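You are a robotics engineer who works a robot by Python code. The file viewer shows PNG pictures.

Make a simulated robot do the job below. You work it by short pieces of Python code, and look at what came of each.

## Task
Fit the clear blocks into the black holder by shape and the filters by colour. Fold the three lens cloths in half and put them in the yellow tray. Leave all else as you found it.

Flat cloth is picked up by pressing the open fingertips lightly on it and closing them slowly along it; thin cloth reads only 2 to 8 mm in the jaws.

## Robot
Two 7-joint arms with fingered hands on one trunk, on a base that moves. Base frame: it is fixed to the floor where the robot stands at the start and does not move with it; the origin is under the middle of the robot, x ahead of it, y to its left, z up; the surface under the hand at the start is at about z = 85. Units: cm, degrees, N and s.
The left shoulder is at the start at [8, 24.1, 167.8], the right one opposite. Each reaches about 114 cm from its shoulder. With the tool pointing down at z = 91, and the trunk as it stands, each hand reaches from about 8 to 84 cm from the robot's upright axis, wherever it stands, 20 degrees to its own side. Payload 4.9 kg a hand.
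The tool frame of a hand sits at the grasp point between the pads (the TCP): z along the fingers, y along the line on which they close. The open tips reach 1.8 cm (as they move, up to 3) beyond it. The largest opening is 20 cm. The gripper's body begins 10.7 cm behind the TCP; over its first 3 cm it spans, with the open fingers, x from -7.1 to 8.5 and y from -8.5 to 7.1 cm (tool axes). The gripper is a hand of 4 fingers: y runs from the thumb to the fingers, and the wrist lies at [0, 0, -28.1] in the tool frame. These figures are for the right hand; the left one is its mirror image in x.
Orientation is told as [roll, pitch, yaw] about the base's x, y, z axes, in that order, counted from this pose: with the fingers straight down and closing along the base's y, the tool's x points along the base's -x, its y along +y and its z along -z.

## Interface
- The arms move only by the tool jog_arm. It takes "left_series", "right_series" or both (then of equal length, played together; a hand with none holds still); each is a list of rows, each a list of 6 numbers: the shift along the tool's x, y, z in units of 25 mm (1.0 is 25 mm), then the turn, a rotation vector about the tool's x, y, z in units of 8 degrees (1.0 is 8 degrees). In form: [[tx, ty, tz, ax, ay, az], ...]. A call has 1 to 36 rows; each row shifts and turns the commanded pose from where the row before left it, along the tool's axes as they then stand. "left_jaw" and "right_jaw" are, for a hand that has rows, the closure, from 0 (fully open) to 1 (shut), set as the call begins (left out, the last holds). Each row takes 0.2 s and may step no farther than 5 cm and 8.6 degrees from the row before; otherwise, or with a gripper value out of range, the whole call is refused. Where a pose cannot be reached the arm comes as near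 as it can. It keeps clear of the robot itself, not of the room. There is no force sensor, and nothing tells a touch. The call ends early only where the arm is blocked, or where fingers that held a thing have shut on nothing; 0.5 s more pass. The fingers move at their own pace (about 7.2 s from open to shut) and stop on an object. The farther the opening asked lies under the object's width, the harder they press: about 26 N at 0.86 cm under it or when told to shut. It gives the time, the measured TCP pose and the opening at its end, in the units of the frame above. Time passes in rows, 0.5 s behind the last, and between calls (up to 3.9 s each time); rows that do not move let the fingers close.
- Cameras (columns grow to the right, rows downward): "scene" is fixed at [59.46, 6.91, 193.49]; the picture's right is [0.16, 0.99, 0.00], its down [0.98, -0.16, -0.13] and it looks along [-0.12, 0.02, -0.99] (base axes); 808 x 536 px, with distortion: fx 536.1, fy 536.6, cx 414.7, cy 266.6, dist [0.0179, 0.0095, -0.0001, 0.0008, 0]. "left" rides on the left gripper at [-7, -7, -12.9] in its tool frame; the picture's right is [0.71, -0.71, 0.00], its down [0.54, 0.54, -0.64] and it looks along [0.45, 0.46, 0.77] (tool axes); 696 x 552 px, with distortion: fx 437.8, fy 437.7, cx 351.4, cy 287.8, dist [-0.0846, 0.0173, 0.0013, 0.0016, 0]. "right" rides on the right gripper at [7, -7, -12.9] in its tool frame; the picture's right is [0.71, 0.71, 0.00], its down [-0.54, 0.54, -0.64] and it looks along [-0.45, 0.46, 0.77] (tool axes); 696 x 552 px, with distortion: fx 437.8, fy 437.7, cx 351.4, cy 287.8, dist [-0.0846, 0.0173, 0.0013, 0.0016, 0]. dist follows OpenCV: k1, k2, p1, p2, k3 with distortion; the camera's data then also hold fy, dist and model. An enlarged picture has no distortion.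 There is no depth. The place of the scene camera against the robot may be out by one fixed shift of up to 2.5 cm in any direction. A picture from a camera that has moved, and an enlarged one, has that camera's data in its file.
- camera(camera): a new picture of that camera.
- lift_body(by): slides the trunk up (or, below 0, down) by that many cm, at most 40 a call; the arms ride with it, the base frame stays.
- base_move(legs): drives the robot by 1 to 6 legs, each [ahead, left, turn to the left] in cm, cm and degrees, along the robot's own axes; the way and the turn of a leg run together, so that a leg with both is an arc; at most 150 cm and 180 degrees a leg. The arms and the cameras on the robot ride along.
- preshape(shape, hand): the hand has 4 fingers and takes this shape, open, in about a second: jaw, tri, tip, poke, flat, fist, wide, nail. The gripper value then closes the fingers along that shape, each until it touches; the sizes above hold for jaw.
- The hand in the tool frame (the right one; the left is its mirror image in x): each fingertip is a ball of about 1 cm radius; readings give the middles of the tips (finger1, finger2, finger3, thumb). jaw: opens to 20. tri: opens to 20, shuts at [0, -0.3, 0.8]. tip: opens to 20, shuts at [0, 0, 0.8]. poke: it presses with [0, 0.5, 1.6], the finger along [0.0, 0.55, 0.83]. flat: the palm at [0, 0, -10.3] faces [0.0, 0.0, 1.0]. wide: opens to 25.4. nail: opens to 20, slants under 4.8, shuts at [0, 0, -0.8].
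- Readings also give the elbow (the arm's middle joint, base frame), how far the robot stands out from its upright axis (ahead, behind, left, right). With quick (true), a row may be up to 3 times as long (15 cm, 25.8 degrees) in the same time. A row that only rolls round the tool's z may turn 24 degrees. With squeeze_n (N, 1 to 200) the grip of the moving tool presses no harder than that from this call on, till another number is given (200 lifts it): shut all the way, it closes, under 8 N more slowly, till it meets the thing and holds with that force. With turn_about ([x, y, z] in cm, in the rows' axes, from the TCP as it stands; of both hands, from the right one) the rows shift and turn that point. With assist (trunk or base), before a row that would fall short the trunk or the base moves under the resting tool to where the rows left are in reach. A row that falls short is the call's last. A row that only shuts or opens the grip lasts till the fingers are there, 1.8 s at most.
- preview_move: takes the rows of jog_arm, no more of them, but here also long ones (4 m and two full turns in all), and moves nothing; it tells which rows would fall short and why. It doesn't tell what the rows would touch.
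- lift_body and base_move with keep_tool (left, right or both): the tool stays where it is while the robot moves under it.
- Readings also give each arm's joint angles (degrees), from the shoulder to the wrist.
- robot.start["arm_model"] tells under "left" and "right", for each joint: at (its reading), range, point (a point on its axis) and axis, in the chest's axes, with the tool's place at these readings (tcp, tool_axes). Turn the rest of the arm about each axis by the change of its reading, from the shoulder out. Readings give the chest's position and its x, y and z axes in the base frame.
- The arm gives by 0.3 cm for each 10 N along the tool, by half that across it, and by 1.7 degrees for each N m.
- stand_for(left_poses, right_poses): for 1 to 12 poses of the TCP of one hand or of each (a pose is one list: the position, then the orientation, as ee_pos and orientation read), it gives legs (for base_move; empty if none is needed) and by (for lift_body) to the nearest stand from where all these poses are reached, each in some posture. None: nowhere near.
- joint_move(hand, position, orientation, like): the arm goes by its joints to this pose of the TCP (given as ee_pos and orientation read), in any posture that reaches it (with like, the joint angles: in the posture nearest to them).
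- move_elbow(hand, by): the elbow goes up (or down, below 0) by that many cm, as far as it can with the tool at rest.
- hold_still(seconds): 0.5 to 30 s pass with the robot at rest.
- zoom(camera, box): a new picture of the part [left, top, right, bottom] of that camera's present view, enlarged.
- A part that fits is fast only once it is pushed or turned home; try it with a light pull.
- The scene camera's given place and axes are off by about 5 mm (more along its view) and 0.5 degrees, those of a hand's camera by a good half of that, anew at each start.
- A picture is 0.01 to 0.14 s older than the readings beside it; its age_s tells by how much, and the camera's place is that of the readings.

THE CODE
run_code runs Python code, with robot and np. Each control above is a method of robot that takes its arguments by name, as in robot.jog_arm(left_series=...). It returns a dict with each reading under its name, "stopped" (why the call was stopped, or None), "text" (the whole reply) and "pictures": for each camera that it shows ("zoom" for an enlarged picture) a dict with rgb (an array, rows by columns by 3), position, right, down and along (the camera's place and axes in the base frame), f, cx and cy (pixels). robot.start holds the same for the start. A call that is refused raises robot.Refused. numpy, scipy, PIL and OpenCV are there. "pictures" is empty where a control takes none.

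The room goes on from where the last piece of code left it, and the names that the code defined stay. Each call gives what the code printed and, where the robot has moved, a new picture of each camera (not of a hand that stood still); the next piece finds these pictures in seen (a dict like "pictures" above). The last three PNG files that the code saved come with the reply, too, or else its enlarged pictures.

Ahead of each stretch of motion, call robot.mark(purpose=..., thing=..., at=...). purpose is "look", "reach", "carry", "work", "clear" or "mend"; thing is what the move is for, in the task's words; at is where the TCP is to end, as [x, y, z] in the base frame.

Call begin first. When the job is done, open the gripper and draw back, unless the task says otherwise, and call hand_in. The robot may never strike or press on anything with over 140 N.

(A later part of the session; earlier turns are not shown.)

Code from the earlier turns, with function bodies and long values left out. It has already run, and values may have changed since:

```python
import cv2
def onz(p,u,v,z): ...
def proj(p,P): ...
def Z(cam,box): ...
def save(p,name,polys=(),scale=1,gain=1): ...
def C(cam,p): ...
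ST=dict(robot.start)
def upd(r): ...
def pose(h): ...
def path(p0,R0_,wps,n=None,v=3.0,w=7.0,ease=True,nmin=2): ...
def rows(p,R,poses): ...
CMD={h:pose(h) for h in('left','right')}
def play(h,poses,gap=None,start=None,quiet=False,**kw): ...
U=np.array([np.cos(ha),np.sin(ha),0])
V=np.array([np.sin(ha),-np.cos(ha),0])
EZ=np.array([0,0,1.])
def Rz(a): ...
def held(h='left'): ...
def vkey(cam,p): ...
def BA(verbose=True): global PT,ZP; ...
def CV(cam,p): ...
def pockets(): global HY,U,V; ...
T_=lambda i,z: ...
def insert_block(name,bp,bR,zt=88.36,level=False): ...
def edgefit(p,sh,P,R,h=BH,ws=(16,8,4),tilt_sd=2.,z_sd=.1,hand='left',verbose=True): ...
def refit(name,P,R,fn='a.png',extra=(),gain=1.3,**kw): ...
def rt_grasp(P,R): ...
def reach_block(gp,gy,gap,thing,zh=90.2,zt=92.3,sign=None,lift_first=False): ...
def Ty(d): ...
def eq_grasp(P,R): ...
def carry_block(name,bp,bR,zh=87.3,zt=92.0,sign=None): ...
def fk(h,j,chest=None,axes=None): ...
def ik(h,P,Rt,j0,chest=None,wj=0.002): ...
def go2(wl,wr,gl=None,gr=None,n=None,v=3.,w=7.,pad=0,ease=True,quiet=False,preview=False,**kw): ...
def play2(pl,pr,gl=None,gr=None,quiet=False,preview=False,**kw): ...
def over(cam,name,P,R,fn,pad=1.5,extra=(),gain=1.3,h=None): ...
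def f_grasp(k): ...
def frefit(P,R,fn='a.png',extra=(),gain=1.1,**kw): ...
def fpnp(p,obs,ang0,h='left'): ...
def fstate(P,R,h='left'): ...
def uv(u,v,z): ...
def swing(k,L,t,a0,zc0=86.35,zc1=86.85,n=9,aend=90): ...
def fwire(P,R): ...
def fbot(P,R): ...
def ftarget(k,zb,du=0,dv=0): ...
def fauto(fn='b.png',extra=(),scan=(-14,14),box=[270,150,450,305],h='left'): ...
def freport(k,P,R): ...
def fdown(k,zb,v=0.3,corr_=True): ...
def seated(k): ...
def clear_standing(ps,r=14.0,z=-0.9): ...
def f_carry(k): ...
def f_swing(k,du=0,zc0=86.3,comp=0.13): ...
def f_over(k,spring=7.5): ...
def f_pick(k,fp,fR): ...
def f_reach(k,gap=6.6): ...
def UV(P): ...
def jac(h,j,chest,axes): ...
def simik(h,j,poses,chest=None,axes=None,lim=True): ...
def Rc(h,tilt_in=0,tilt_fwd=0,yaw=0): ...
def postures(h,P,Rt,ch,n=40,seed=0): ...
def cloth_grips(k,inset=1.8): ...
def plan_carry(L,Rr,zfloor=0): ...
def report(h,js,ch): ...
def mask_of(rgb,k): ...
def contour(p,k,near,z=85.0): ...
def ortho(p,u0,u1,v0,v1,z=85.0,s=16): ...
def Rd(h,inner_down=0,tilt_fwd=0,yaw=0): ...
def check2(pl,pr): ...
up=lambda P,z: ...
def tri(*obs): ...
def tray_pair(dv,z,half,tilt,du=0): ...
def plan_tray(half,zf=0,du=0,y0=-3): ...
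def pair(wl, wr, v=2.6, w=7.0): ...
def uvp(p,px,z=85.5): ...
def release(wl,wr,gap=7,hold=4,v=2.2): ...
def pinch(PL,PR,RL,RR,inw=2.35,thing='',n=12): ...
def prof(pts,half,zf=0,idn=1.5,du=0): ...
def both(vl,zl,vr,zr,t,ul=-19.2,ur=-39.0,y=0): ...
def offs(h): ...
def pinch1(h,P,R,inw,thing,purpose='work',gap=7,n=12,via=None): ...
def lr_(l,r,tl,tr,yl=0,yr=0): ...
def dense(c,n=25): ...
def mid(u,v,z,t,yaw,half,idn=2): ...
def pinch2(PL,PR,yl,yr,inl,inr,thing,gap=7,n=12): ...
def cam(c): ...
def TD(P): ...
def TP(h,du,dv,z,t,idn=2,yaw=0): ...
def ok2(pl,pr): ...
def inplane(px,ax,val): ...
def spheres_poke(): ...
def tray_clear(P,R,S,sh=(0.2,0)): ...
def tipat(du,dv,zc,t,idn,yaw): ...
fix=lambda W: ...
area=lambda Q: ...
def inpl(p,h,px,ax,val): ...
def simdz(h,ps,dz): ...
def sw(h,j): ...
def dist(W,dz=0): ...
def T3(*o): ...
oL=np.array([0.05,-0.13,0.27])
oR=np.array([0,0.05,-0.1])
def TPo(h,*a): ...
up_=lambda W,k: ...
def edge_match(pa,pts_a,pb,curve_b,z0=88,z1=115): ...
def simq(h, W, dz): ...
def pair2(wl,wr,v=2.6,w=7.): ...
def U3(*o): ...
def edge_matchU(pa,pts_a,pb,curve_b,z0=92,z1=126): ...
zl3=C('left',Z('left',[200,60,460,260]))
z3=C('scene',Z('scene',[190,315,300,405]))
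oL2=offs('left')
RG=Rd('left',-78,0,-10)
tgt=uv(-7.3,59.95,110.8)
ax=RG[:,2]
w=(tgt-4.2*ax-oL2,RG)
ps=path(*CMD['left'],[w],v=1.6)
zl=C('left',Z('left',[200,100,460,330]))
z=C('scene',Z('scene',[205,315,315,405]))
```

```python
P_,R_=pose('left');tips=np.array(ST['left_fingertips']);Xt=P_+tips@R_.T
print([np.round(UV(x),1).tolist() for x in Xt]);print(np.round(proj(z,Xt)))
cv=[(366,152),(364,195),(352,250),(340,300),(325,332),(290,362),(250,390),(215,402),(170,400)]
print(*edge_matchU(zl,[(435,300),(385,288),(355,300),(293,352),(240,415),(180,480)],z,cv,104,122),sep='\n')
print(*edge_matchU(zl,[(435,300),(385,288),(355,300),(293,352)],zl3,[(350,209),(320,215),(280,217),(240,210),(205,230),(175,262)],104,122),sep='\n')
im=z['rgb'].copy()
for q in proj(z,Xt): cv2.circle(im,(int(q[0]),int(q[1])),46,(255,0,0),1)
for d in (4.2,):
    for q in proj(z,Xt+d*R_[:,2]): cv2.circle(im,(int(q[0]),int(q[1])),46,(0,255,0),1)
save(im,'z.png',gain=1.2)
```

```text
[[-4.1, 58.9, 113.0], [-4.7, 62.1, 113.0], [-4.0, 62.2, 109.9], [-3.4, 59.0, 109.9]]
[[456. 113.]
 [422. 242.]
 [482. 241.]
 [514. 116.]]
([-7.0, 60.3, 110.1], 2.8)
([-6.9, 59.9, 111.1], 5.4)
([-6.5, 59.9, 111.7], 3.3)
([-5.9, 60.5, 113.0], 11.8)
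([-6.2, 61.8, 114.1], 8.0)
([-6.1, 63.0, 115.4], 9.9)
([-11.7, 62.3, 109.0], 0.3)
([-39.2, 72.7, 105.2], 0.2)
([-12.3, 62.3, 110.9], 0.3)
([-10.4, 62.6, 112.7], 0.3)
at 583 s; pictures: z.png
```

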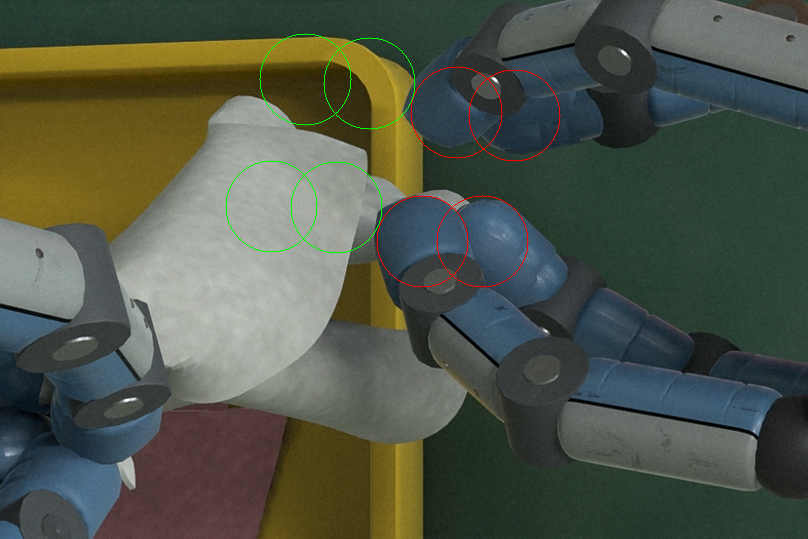

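```python
p_,R_=CMD['left'];w=(p_+4.8*R_[:,2]+0.4*V,R_)
robot.mark(purpose='reach',thing='white lens cloth',at=[float(x) for x in w[0]])
ps=path(p_,R_,[(p_+1.5*R_[:,2]+0.3*V,R_),w],v=.8);r=play('left',ps)
zl=C('left',Z('left',[200,100,460,330]));save(zl,'zl.png',gain=1.4)
z=C('scene',Z('scene',[205,315,315,405]));save(z,'z.png',gain=1.2)
```

```text
left t 584.7 pos [57.63, -19.05, 110.67] ori [73.0, -43.6, 171.3] gap 2.64 | cmd [ 57.65 -18.87 110.32] [ 73.27 -43.76 170.98] 
  j [-18.2, 27.2, 3.3, 42.8, 75.2, -90.3, -66.0] elbow [30.9, 16.9, 134.9] tips [[-2.23, 0.03, 0.73], [0.03, 2.33, 0.79], [2.3, 0.0, 0.82], [0.0, -2.32, 0.77]] stopped None
at 585 s; pictures: scene, left, zl.png, z.png
```

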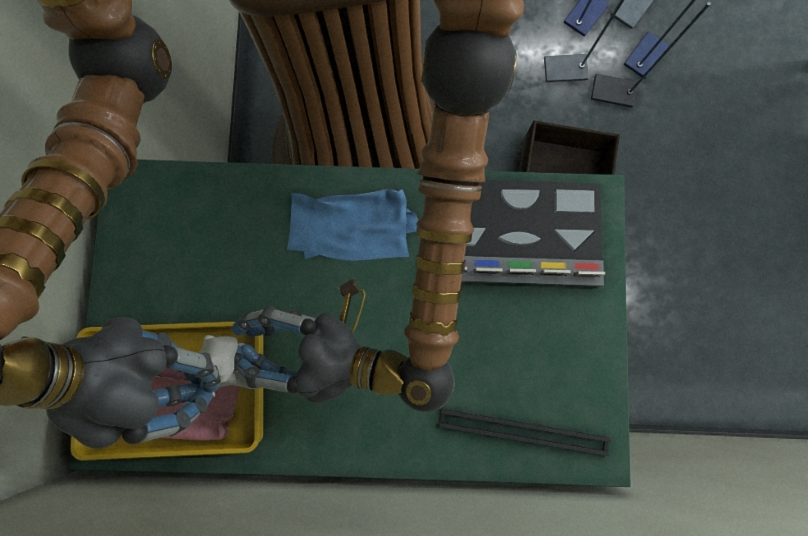

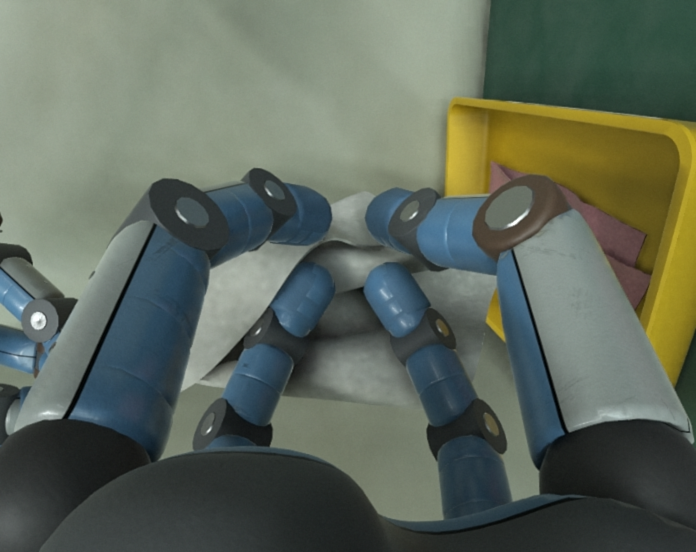

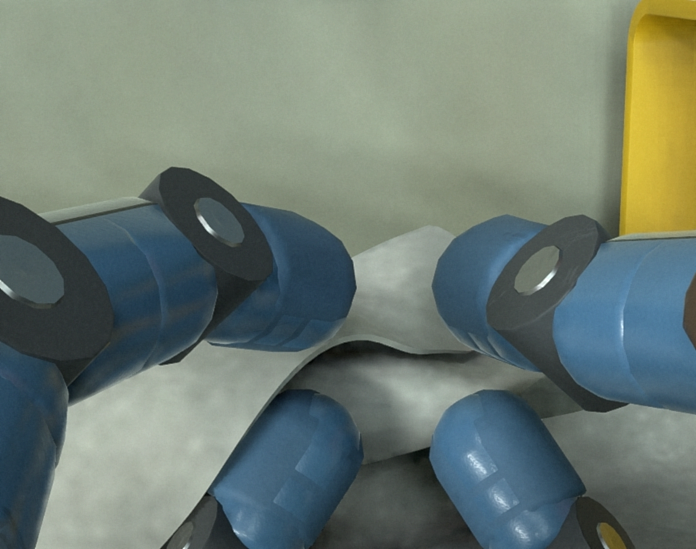

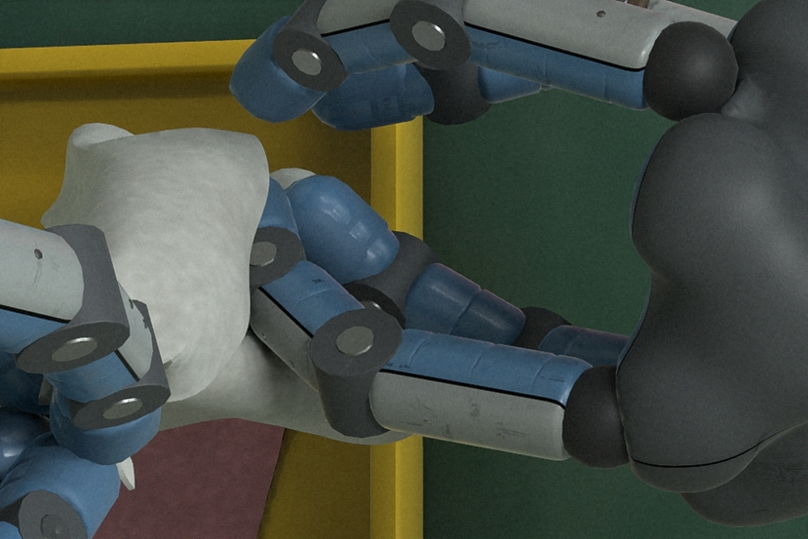

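```python
p_,R_=CMD['left'];w=(p_+1.2*R_[:,2]-1.8*V,R_)
ps=path(p_,R_,[(p_-1.3*V+.2*R_[:,2],R_),w],v=.5);r=play('left',ps+[w]*2)
zl=C('left',Z('left',[200,100,460,330]));save(zl,'zl.png',gain=1.4)
z=C('scene',Z('scene',[190,300,300,390]));save(z,'z.png',gain=1.2)
```

```text
left t 587.5 pos [55.45, -19.74, 110.43] ori [73.0, -43.6, 171.3] gap 2.64 | cmd [ 55.47 -19.63 110.07] [ 73.27 -43.76 170.98] 
  j [-19.6, 23.5, 3.3, 48.3, 75.9, -89.6, -63.9] elbow [28.4, 17.2, 133.5] tips [[-2.23, 0.03, 0.73], [0.03, 2.33, 0.79], [2.3, 0.0, 0.82], [0.0, -2.32, 0.77]] stopped None
at 588 s; pictures: scene, left, zl.png, z.png
```

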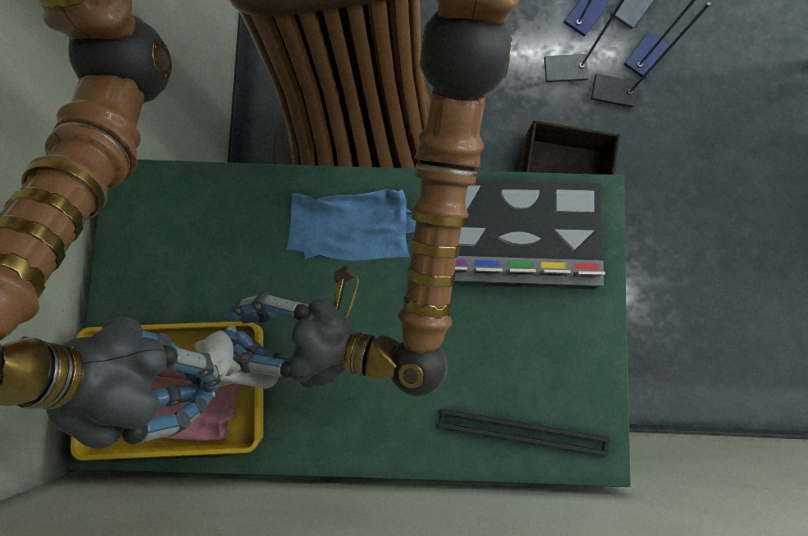

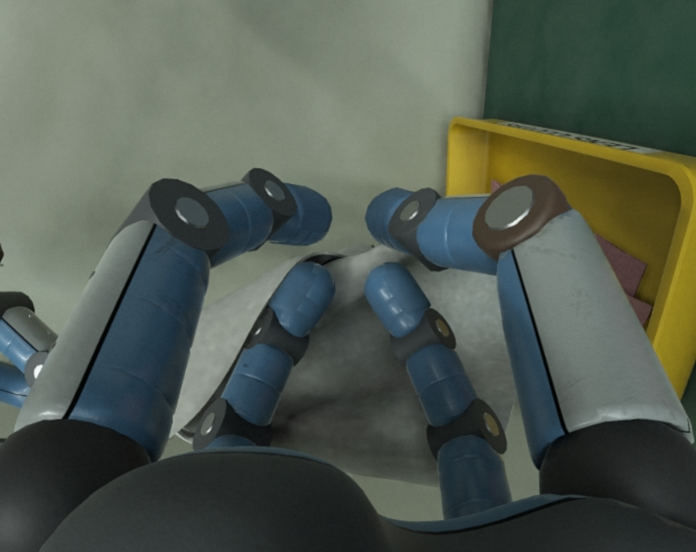

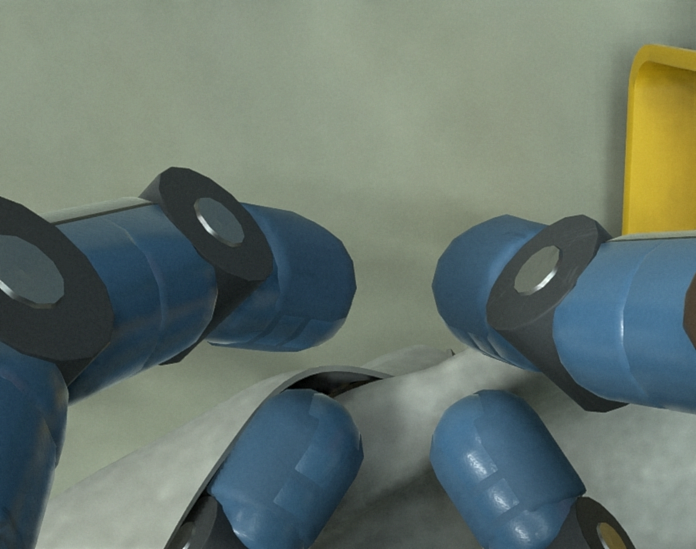

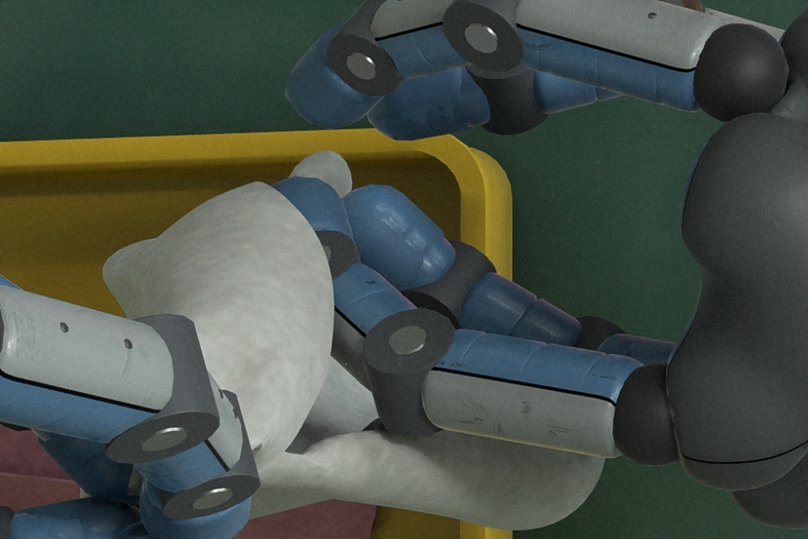

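```python
pL_,RL_=CMD['left'];pR_,RR_=CMD['right']
wl=[(pL_-5*RL_[:,2]+1.5*V,RL_),(uv(14,60,107),Rd('left',-72,0,-5)),(uv(19,57,100.5),Rd('left',-68,0,0))]
wr=[(uv(-9.5,66,124),RR_),(uv(0,67,119),RR_),(uv(1,62,110),RR_)]
pl,pr=pair2(wl,wr,v=1.5,w=5);print(len(pl));check2(pl,pr)
if ok2(pl,pr):
    robot.mark(purpose='mend',thing='white lens cloth',at=[float(x) for x in wr[-1][0]])
    r=play2(pl,pr,gl=3.2)
    zl=C('left',Z('left',[170,30,520,310]));save(zl,'zl.png',gain=1.4)
    z=C('scene',Z('scene',[250,280,410,400]));save(z,'z.png',gain=1.2)
```

```text
24
left j3 3..3 j4min 36 j6min -101 j7 -79..-66 elbowU 22..33 elbow r min 34 zmin 134 wristU min 18
right j3 6..11 j4min 103 j6min -114 j7 -107..-100 elbowU -20..-18 elbow r min 28 zmin 129 wristU min -20
left t 593.5 pos [59.59, 7.85, 100.8] ori [60.4, -41.1, -170.4] gap 3.19 | cmd [ 59.55   8.02 100.5 ] [  60.26  -40.97 -170.23] 
  j [7.3, 23.7, 4.1, 39.9, 59.1, -97.6, -77.6] elbow [29.5, 27.3, 133.6] tips [[-2.59, -0.04, 0.85], [0.08, 2.57, 0.76], [2.66, 0.0, 0.81], [-0.03, -2.57, 0.81]] stopped None
right t 593.5 pos [61.02, -10.47, 109.82] ori [14.6, -16.7, 16.1] gap 0.07 | cmd [ 61.1  -10.59 110.  ] [ 14.64 -16.72  15.89] 
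  j [-9.8, 2.9, 4.6, 103.5, 17.2, -92.3, -100.1] elbow [14.4, -23.3, 128.4] tips [[1.55, 0.29, 0.8], [-0.22, 1.31, 0.79], [-0.88, -0.03, 0.9], [-0.03, -0.93, 0.81]] stopped None
at 594 s; pictures: scene, right, left, zl.png, z.png
```

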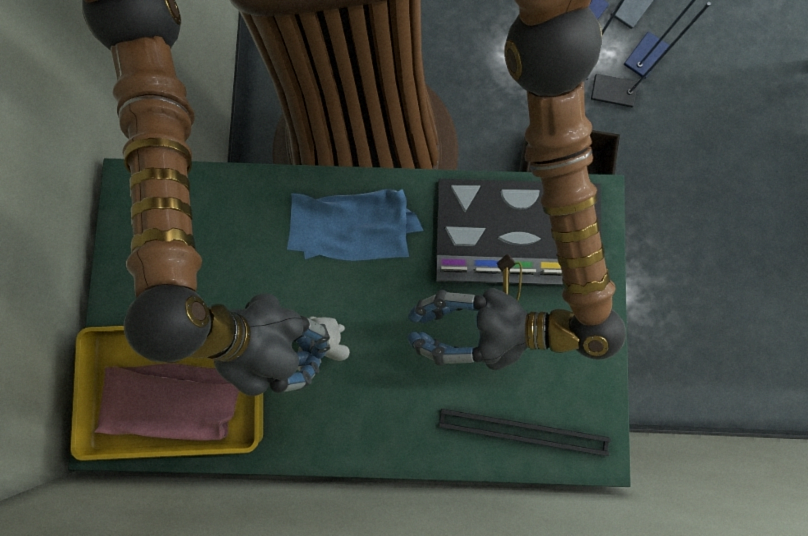

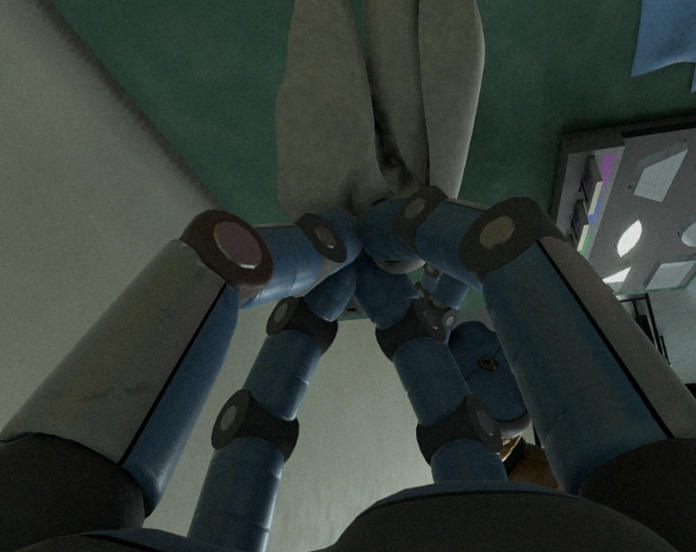

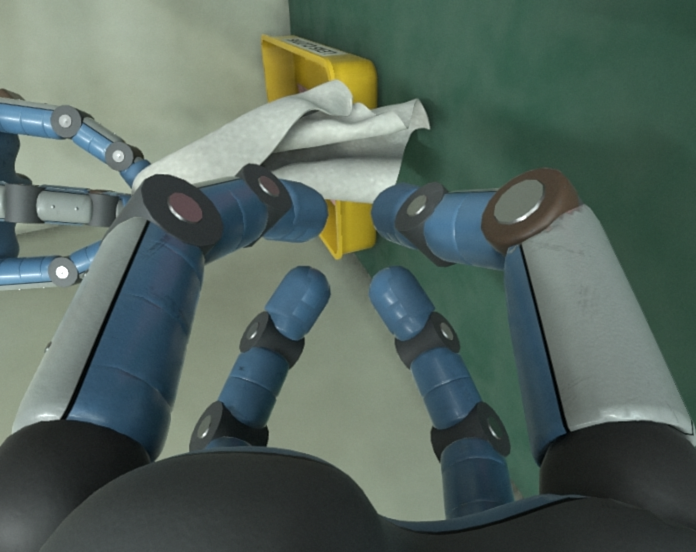

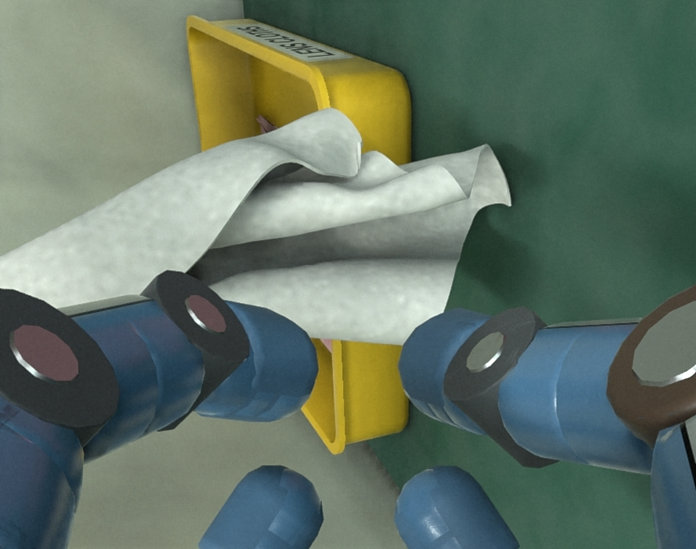

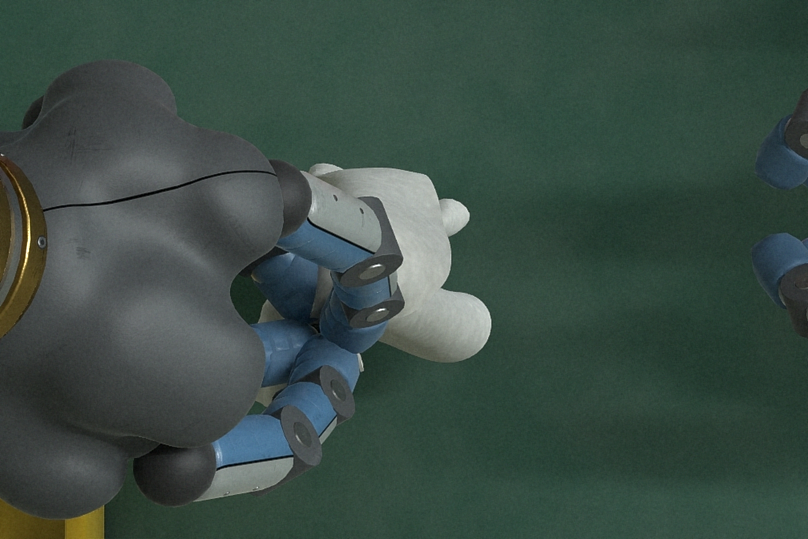

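```python
wl=[(uv(22,59,104),Rd('left',-40,4,0)),(uv(23,63,104),Rd('left',-8,8,0))]
wr=[(uv(0,70,112.5),Rz(35)@Rd('right',2,18,4)),(uv(-1,78,111.5),Rd('right',2,14,4))]
pl,pr=pair2(wl,wr,v=1.7,w=5.5);n1=len(pl)
W=[(uv(-1,77,109.5),Rd('right',2,14,4)),(uv(-1,70,106),Rd('right',2,12,4)),(uv(-1.5,62,99),Rd('right',2,10,3)),(uv(-2,56.5,92.5),Rd('right',2,8,2))]
pr2=path(*pr[-1],W,v=1.6);pl=pl+[pl[-1]]*len(pr2);pr=pr+pr2;print(n1,len(pl));check2(pl,pr)
if ok2(pl,pr):
    robot.mark(purpose='mend',thing='white lens cloth',at=[float(x) for x in W[-1][0]])
    r=play2(pl,pr,gl=4.5)
    z=C('scene',Z('scene',[260,290,460,480]));save(z,'z.png',gain=1.2)
```

```text
15 36
left j3 -10..4 j4min 41 j6min -97 j7 -77..-45 elbowU 27..32 elbow r min 32 zmin 130 wristU min 27
right j3 5..8 j4min 79 j6min -92 j7 -98..-19 elbowU -20..-13 elbow r min 26 zmin 128 wristU min -9
left t 601.8 pos [66.26, 10.6, 104.35] ori [11.5, -0.1, -146.2] gap 4.53 | cmd [ 66.19  10.83 104.  ] [  11.3     0.05 -146.32] 
  j [-1.1, 13.1, -10.1, 85.4, 10.4, -90.0, -44.4] elbow [22.1, 23.2, 130.2] tips [[-3.22, -0.06, 0.84], [-0.05, 3.22, 0.75], [3.24, -0.03, 0.91], [0.01, -3.28, 0.83]] stopped None
right t 601.8 pos [55.0, -12.5, 92.36] ori [3.9, -7.2, -54.1] gap 0.04 | cmd [ 55.13 -12.52  92.5 ] [  4.27  -7.06 -54.17] 
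  j [-23.1, 0.1, 6.1, 84.8, -5.7, -78.7, -18.2] elbow [12.1, -22.8, 128.1] tips [[1.38, -0.01, 0.76], [-0.12, 1.24, 0.79], [-0.86, 0.07, 0.93], [-0.03, -0.93, 0.81]] stopped None
at 602 s; pictures: scene, right, left, z.png
```

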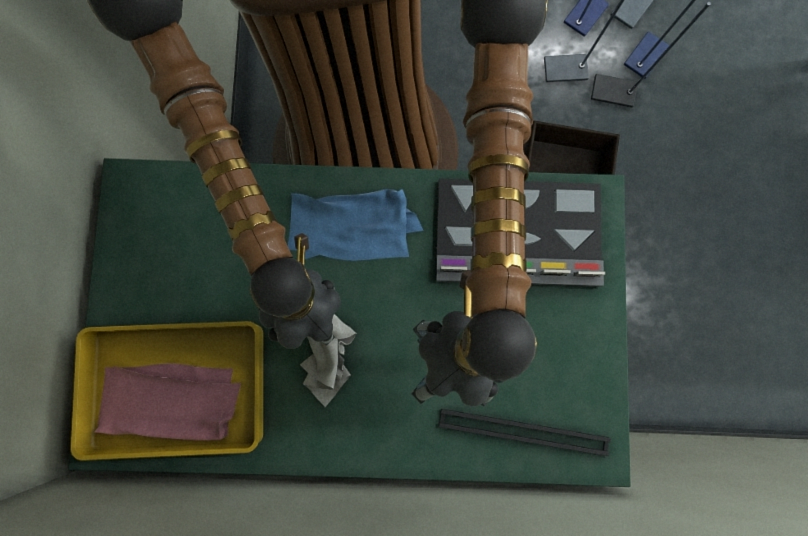

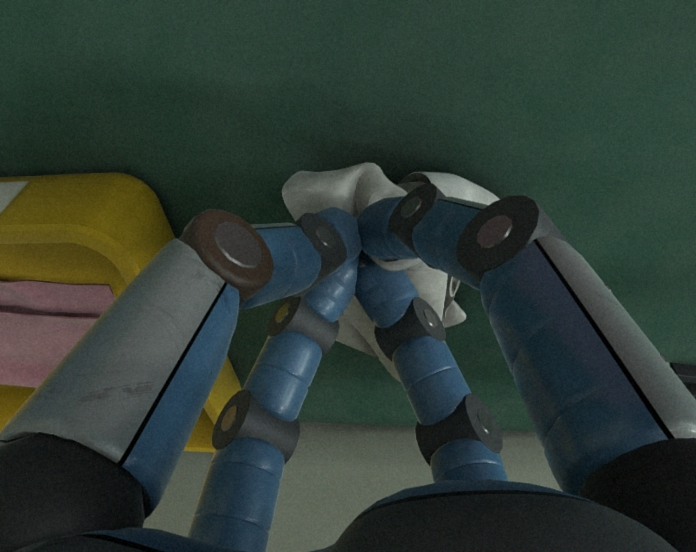

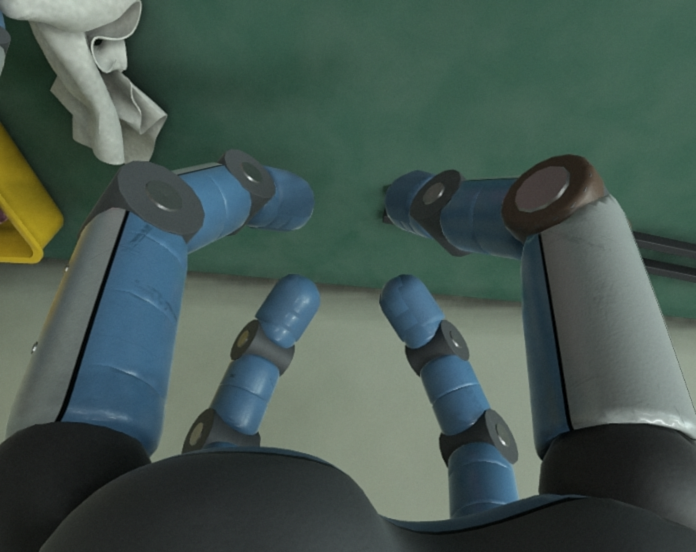

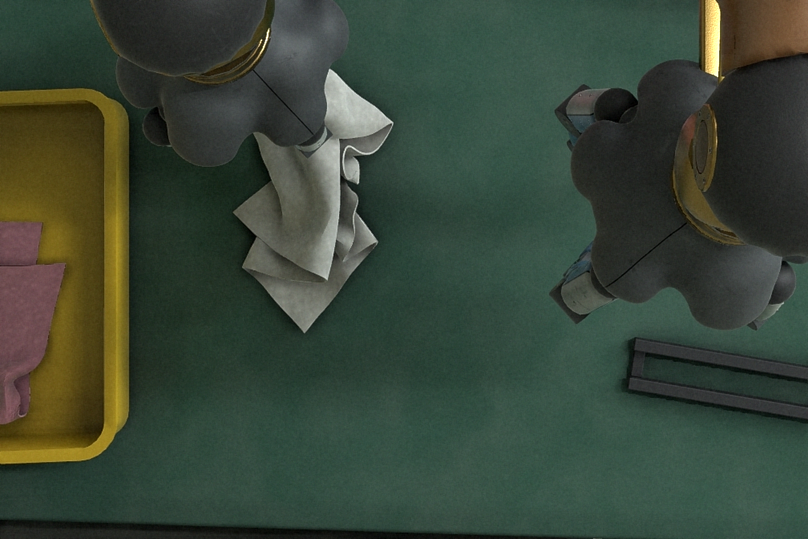

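```python
z=C('scene',Z('scene',[275,305,395,415]));save(z,'z.png',gain=1.3)
zl=C('left',Z('left',[0,0,220,180]));save(zl,'zl.png',gain=1.3)
```

```text
at 602 s; pictures: z.png, zl.png
```

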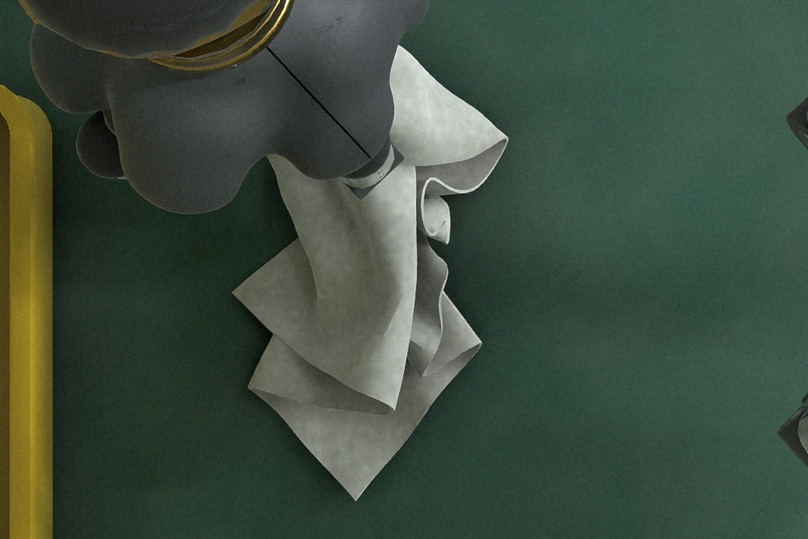

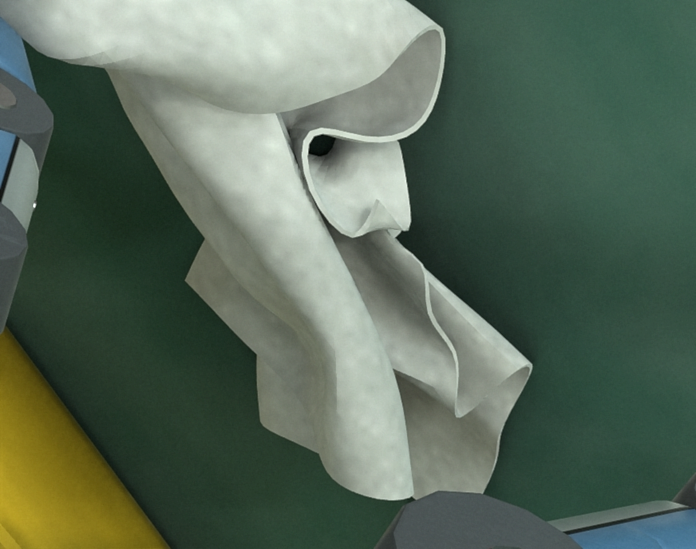

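```python
for a,b in [((448,243),(410,228)),((448,243),(380,203)),((432,236),(355,237)),((507,138),(441,30)),((428,181),(312,133)),((460,191),(385,140)),((482,344),(531,365)),((232,292),(185,280)),((422,376),(458,417)),((248,388),(260,428))]: print(a,b,U3((z,)+a,(zl,)+b))
print('BL',uvp(z,(357,501),85.0))
```

```text
(448, 243) (410, 228) ([3.8, 62.6, 86.5], 1.8)
(448, 243) (380, 203) ([3.6, 62.3, 86.8], 12.6)
(432, 236) (355, 237) ([3.3, 62.3, 88.1], 0.9)
(507, 138) (441, 30) ([5.9, 58.4, 85.5], 5.0)
(428, 181) (312, 133) ([3.0, 60.1, 87.6], 0.6)
(460, 191) (385, 140) ([4.2, 60.5, 86.7], 1.2)
(482, 344) (531, 365) ([5.3, 66.6, 85.6], 2.1)
(232, 292) (185, 280) ([-5.0, 64.9, 85.0], 1.4)
(422, 376) (458, 417) ([3.0, 67.8, 86.6], 1.2)
(248, 388) (260, 428) ([-3.8, 68.6, 86.5], 3.1)
BL [ 0.44 72.93]
at 602 s; pictures: none, as the robot has not moved
```

```python
robot.mark(purpose='mend',thing='white lens cloth',at=[float(x) for x in uv(-3,50.5,88.3)])
r=upd(robot.lift_body(by=-16,keep_tool='both'));print(r['stopped'],ST['chest position'],offs('left'),offs('right'))
wr=[(uv(-2.6,53,90),Rd('right',2,6,1)),(uv(-3,50.5,88.2),Rd('right',2,4,0))]
wl=[(uv(19,67,100),Rd('left',0,8,0)),(uv(15,70,97),Rd('left',2,8,0))]
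pl,pr=pair2(wl,wr,v=1.6);check2(pl,pr)
if not r['stopped'] and ok2(pl,pr):
    r=play2(pl,pr,gl=1.5)
    wr=[(uv(-3,50.3,90.5),Rd('right',2,4,0)),(uv(-9,50,97),Rd('right',2,10,0))]
    wl=[(uv(9,71,95.5),Rd('left',2,6,0)),(uv(5,71,94),Rd('left',2,4,0))]
    pl,pr=pair2(wl,wr,v=1.8);pl=path(*CMD['left'],wl,n=len(pl)+6);pr=[CMD['right']]*6+pr
    if ok2(pl,pr): r=play2(pl,pr,gr=3.5)
    z=C('scene',Z('scene',[260,270,420,420]));save(z,'z.png',gain=1.3)
```

```text
None [0.52, 0.06, 156.83] [ 0.08 -0.19  0.44] [-0.1   0.06 -0.1 ]
left j3 -16..-10 j4min 79 j6min -109 j7 -40..-30 elbowU 24..27 elbow r min 35 zmin 116 wristU min 14
right j3 9..10 j4min 106 j6min -100 j7 -21..-16 elbowU -22..-20 elbow r min 26 zmin 112 wristU min -2
left t 608.2 pos [71.68, 1.49, 97.35] ori [4.5, 7.0, -145.3] gap 1.5 | cmd [71.57  1.66 97.  ] [   4.27    7.06 -145.36] 
  j [-10.3, 25.6, -15.6, 80.9, 2.9, -98.0, -30.2] elbow [30.3, 19.0, 118.2] tips [[-1.64, 0.09, 0.79], [0.01, 1.73, 0.77], [1.69, 0.0, 0.84], [0.0, -1.69, 0.82]] stopped None
right t 608.2 pos [48.95, -12.36, 88.1] ori [1.5, -4.2, -55.6] gap 0.04 | cmd [ 49.05 -12.38  88.2 ] [  1.42  -4.24 -55.88] 
  j [-27.5, -5.8, 8.3, 107.5, -2.9, -99.0, -15.6] elbow [7.9, -24.8, 111.9] tips [[1.38, -0.01, 0.76], [-0.2, 1.17, 0.82], [-0.86, 0.07, 0.93], [-0.03, -0.93, 0.81]] stopped None
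left t 612.0 pos [70.82, -8.53, 94.32] ori [1.7, 4.6, -145.4] gap 1.5 | cmd [70.68 -8.35 94.  ] [   1.42    4.24 -145.64] 
  j [-19.4, 32.8, -16.5, 65.7, 5.2, -93.8, -21.4] elbow [33.5, 13.9, 121.4] tips [[-1.64, 0.09, 0.79], [0.01, 1.73, 0.77], [1.69, 0.0, 0.84], [0.0, -1.69, 0.82]] stopped None
right t 612.0 pos [47.37, -18.26, 96.88] ori [5.5, -8.6, -56.3] gap 3.54 | cmd [ 47.44 -18.18  97.  ] [  5.71  -8.46 -56.36] 
  j [-25.1, -11.0, 10.7, 124.1, -4.6, -105.1, -20.7] elbow [4.3, -26.7, 112.2] tips [[2.75, 0.05, 0.83], [0.0, 2.74, 0.79], [-2.69, 0.03, 0.79], [0.0, -2.78, 0.8]] stopped None
at 612 s; pictures: scene, right, left, z.png
```

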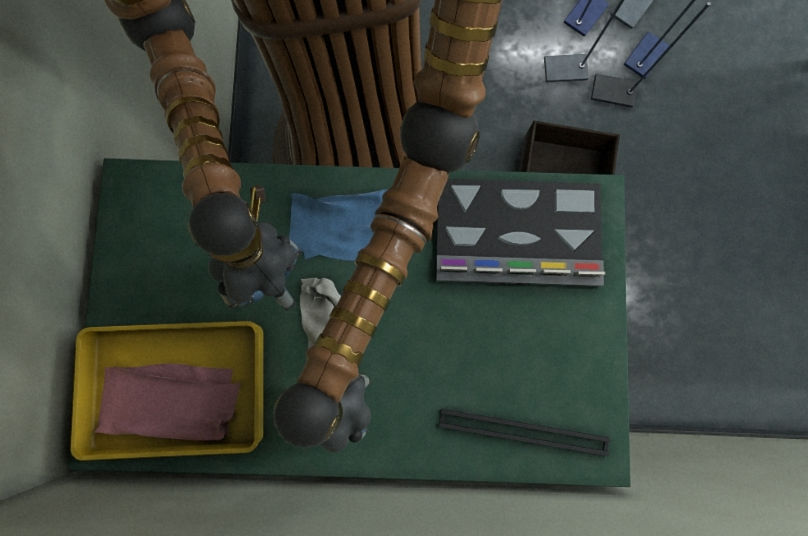

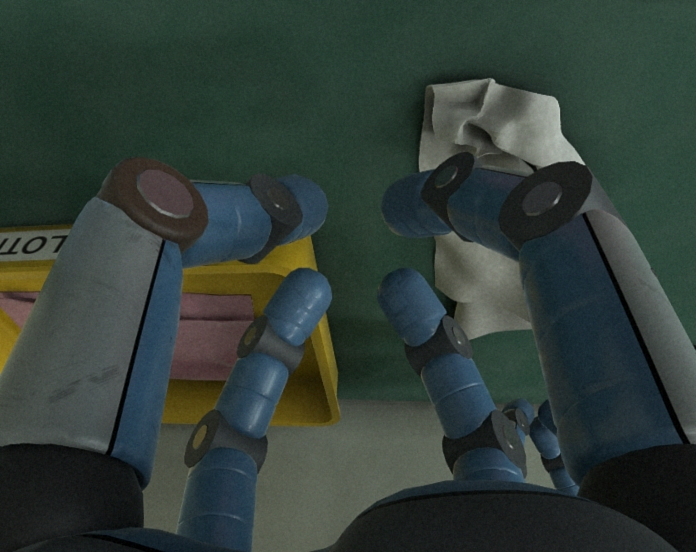

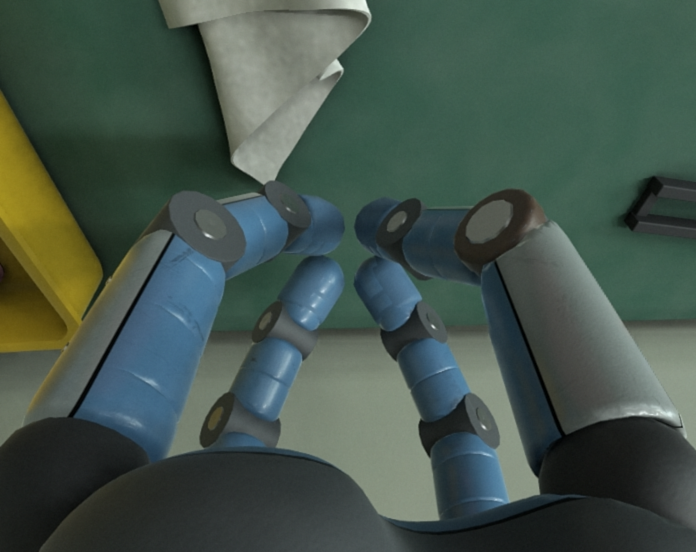

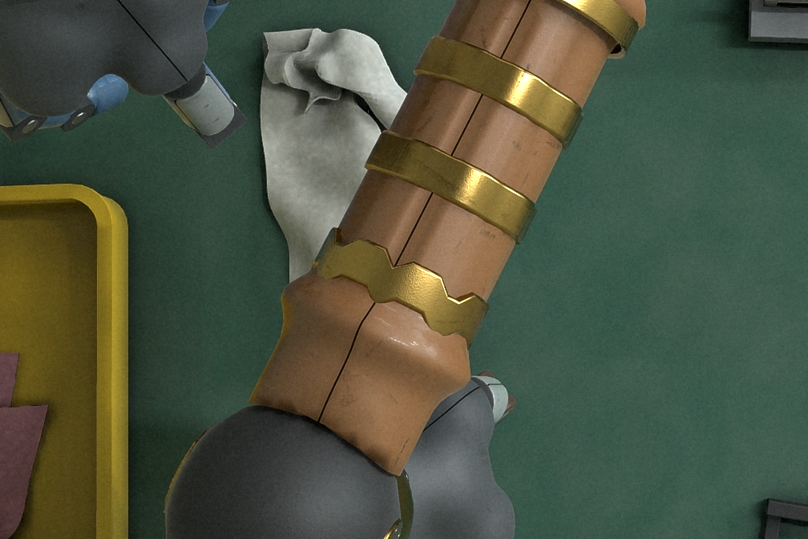

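```python
pL=C('left',seen['left']);pR=C('right',seen['right'])
for px in [(268,184),(232,160),(167,27),(198,24),(343,68),(371,15),(300,100),(255,135)]: print(px,[uvp(pL,px,zz).tolist() for zz in (85,86,87.5)])
zl=C('left',Z('left',[130,0,410,220]));save(zl,'zl.png',gain=1.3)
zr=C('right',Z('right',[400,60,640,350]));save(zr,'zr.png',gain=2.2)
```

```text
(268, 184) [[0.53, 72.88], [0.71, 72.28], [0.98, 71.39]]
(232, 160) [[-1.24, 71.33], [-0.98, 70.81], [-0.59, 70.02]]
(167, 27) [[-3.05, 64.65], [-2.71, 64.43], [-2.2, 64.11]]
(198, 24) [[-1.64, 64.58], [-1.36, 64.37], [-0.94, 64.04]]
(343, 68) [[4.81, 66.64], [4.79, 66.33], [4.76, 65.86]]
(371, 15) [[6.06, 64.35], [5.98, 64.15], [5.87, 63.84]]
(300, 100) [[2.67, 68.15], [2.75, 67.77], [2.87, 67.2]]
(255, 135) [[0.2, 69.93], [0.4, 69.47], [0.69, 68.78]]
at 612 s; pictures: zl.png, zr.png
```

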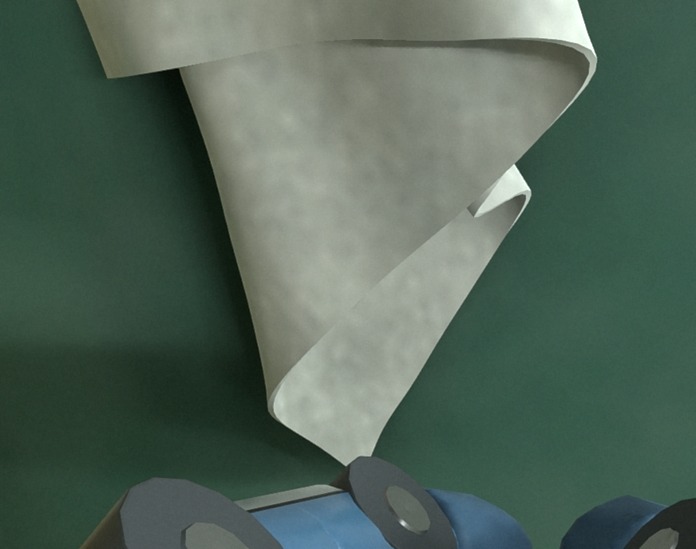

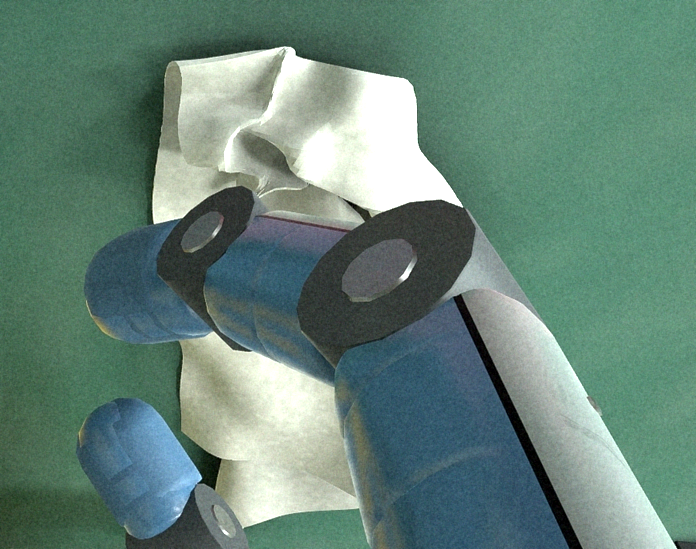

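```python
def tippose(h,tip,P,R,gap):
    # pose that puts one fingertip's middle at P; tip=(side,far): side +1 toward +U, far +1 toward +V (for the hand at zero yaw)
    a=(gap/2+1)*.7071;R00=Rd(h,0,0,0);loc=R00.T@(tip[0]*a*U+tip[1]*a*V-0.8*EZ)
    return (P-R@loc-(oL if h=='left' else oR),R)
RP=Rd('left',6,6,0)
w0=tippose('left',(-1,-1),uv(1.0,71.3,88.2),RP,1.5);w1=tippose('left',(-1,-1),uv(1.0,71.3,86.0),RP,1.5)
w2=tippose('left',(-1,-1),uv(7,71.3,86.0),RP,1.5);w3=tippose('left',(-1,-1),uv(13,69,86.0),RP,1.5)
print(dist(w1))
ps=path(*CMD['left'],[w0,w1],v=1.3)
t=robot.preview_move(left_series=rows(*CMD['left'],ps+path(*w1,[w2,w3],v=1.3)).tolist())['text'];print(t[:120])
if 'every row is in reach' in t:
    robot.mark(purpose='mend',thing='white lens cloth',at=[float(x) for x in w3[0]])
    r=play('left',ps+[w1]+path(*w1,[w2,w3],v=1.3));print(offs('left'))
    z=C('scene',Z('scene',[260,270,440,420]));save(z,'z.png',gain=1.3)
```

```text
78.8
every row is in reach
left fingertips at the last pose, as now bent (base frame): [[70.4, -0.1, 86.1], [72.7, -0.6, 86.3
left t 616.9 pos [71.6, 0.73, 87.11] ori [0.2, 8.5, -145.6] gap 1.47 | cmd [71.49  0.93 86.78] [   0.02    8.48 -145.45] 
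  j [-12.8, 27.4, -17.5, 64.1, 0.5, -86.1, -27.0] elbow [31.2, 17.7, 119.0] tips [[-1.64, 0.09, 0.79], [0.01, 1.73, 0.77], [1.69, 0.0, 0.84], [0.0, -1.69, 0.82]] stopped None
[ 0.11 -0.2   0.33]
at 617 s; pictures: scene, left, z.png
```

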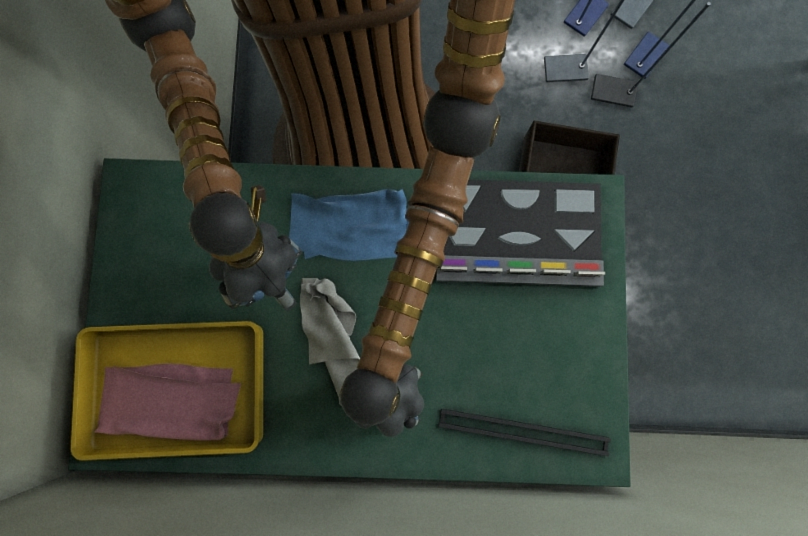

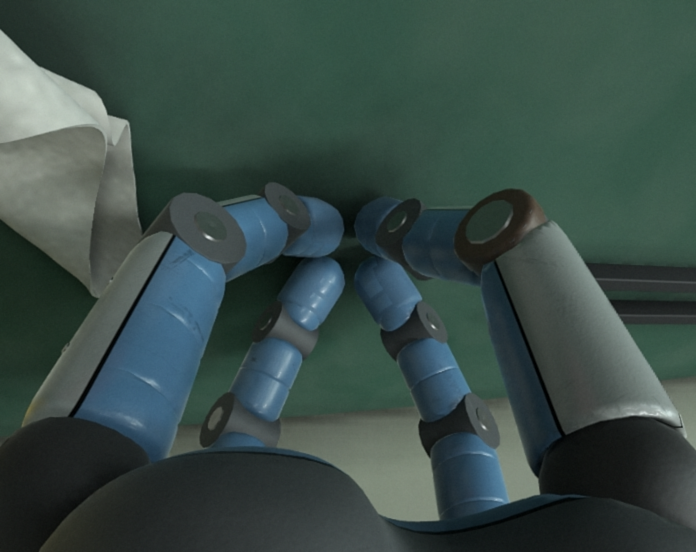

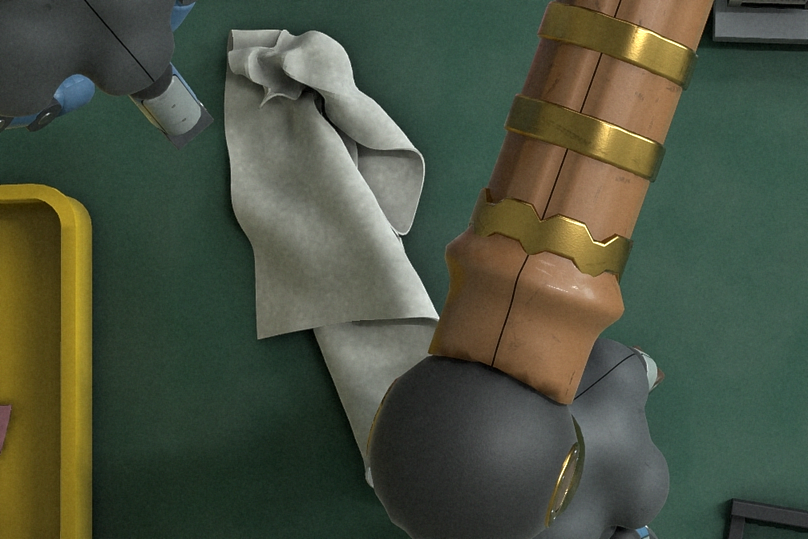

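```python
w=tippose('left',(-1,-1),uv(7.5,71,91.5),RP,1.5)
r=play('left',path(*CMD['left'],[(CMD['left'][0]+2.5*EZ-1*U,RP),w],v=1.6));print(offs('left'))
zl=C('left',Z('left',[100,20,420,270]));save(zl,'zl.png',gain=1.3)
```

```text
left t 619.0 pos [72.52, -5.01, 92.58] ori [0.1, 8.5, -145.6] gap 1.47 | cmd [72.43 -4.84 92.28] [   0.02    8.48 -145.45] 
  j [-17.3, 32.3, -17.8, 64.0, 1.5, -91.3, -22.8] elbow [33.6, 14.9, 121.1] tips [[-1.64, 0.09, 0.79], [0.01, 1.73, 0.77], [1.69, 0.0, 0.84], [0.0, -1.69, 0.82]] stopped None
[ 0.09 -0.17  0.3 ]
at 619 s; pictures: scene, left, zl.png
```

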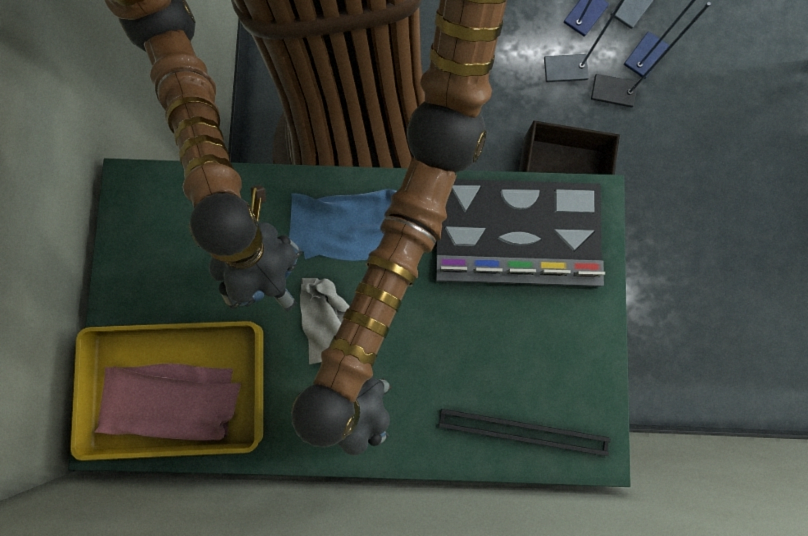

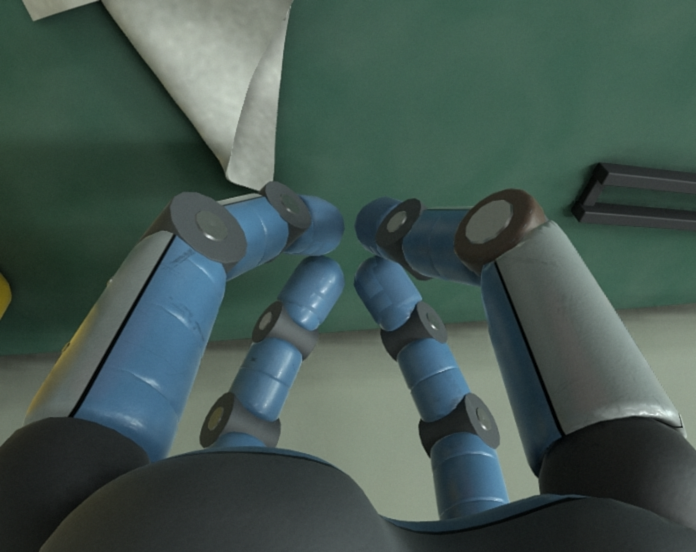

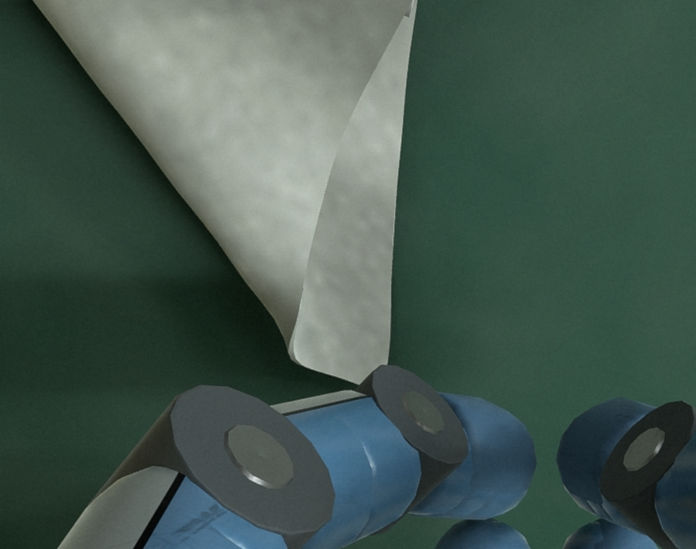

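```python
pL=C('left',seen['left'])
for px in [(275,192),(228,178),(240,120),(280,90),(27,21),(100,0)]: print(px,uvp(pL,px,85.05))
print(uvp(z,(258,339),85.1),uvp(z,(314,329),85.1))
oL=np.array([0.09,-0.17,0.31])
w0=tippose('left',(-1,-1),uv(4.0,71.0,88.0),RP,1.5);w1=tippose('left',(-1,-1),uv(4.0,71.0,85.8),RP,1.5)
robot.mark(purpose='mend',thing='white lens cloth',at=[float(x) for x in w1[0]])
r=play('left',path(*CMD['left'],[w0,w1],v=1.3));print(offs('left'))
zl=C('left',Z('left',[170,100,450,320]));save(zl,'zl.png',gain=1.3)
```

```text
(275, 192) [ 5.48 73.41]
(228, 178) [ 3.23 72.41]
(240, 120) [ 4.32 69.4 ]
(280, 90) [ 6.27 68.12]
(27, 21) [-3.28 64.76]
(100, 0) [-0.22 64.24]
[-3.13 64.74] [-0.08 64.1 ]
left t 621.1 pos [71.78, -8.56, 87.07] ori [0.2, 8.4, -145.6] gap 1.5 | cmd [71.74 -8.24 86.54] [   0.02    8.48 -145.45] 
  j [-21.5, 35.1, -18.0, 51.4, 2.4, -82.1, -19.3] elbow [34.4, 12.4, 122.5] tips [[-1.5, -0.05, 0.74], [0.01, 1.73, 0.77], [1.69, 0.0, 0.84], [0.0, -1.69, 0.82]] stopped None
[ 0.04 -0.32  0.53]
at 621 s; pictures: scene, left, zl.png
```

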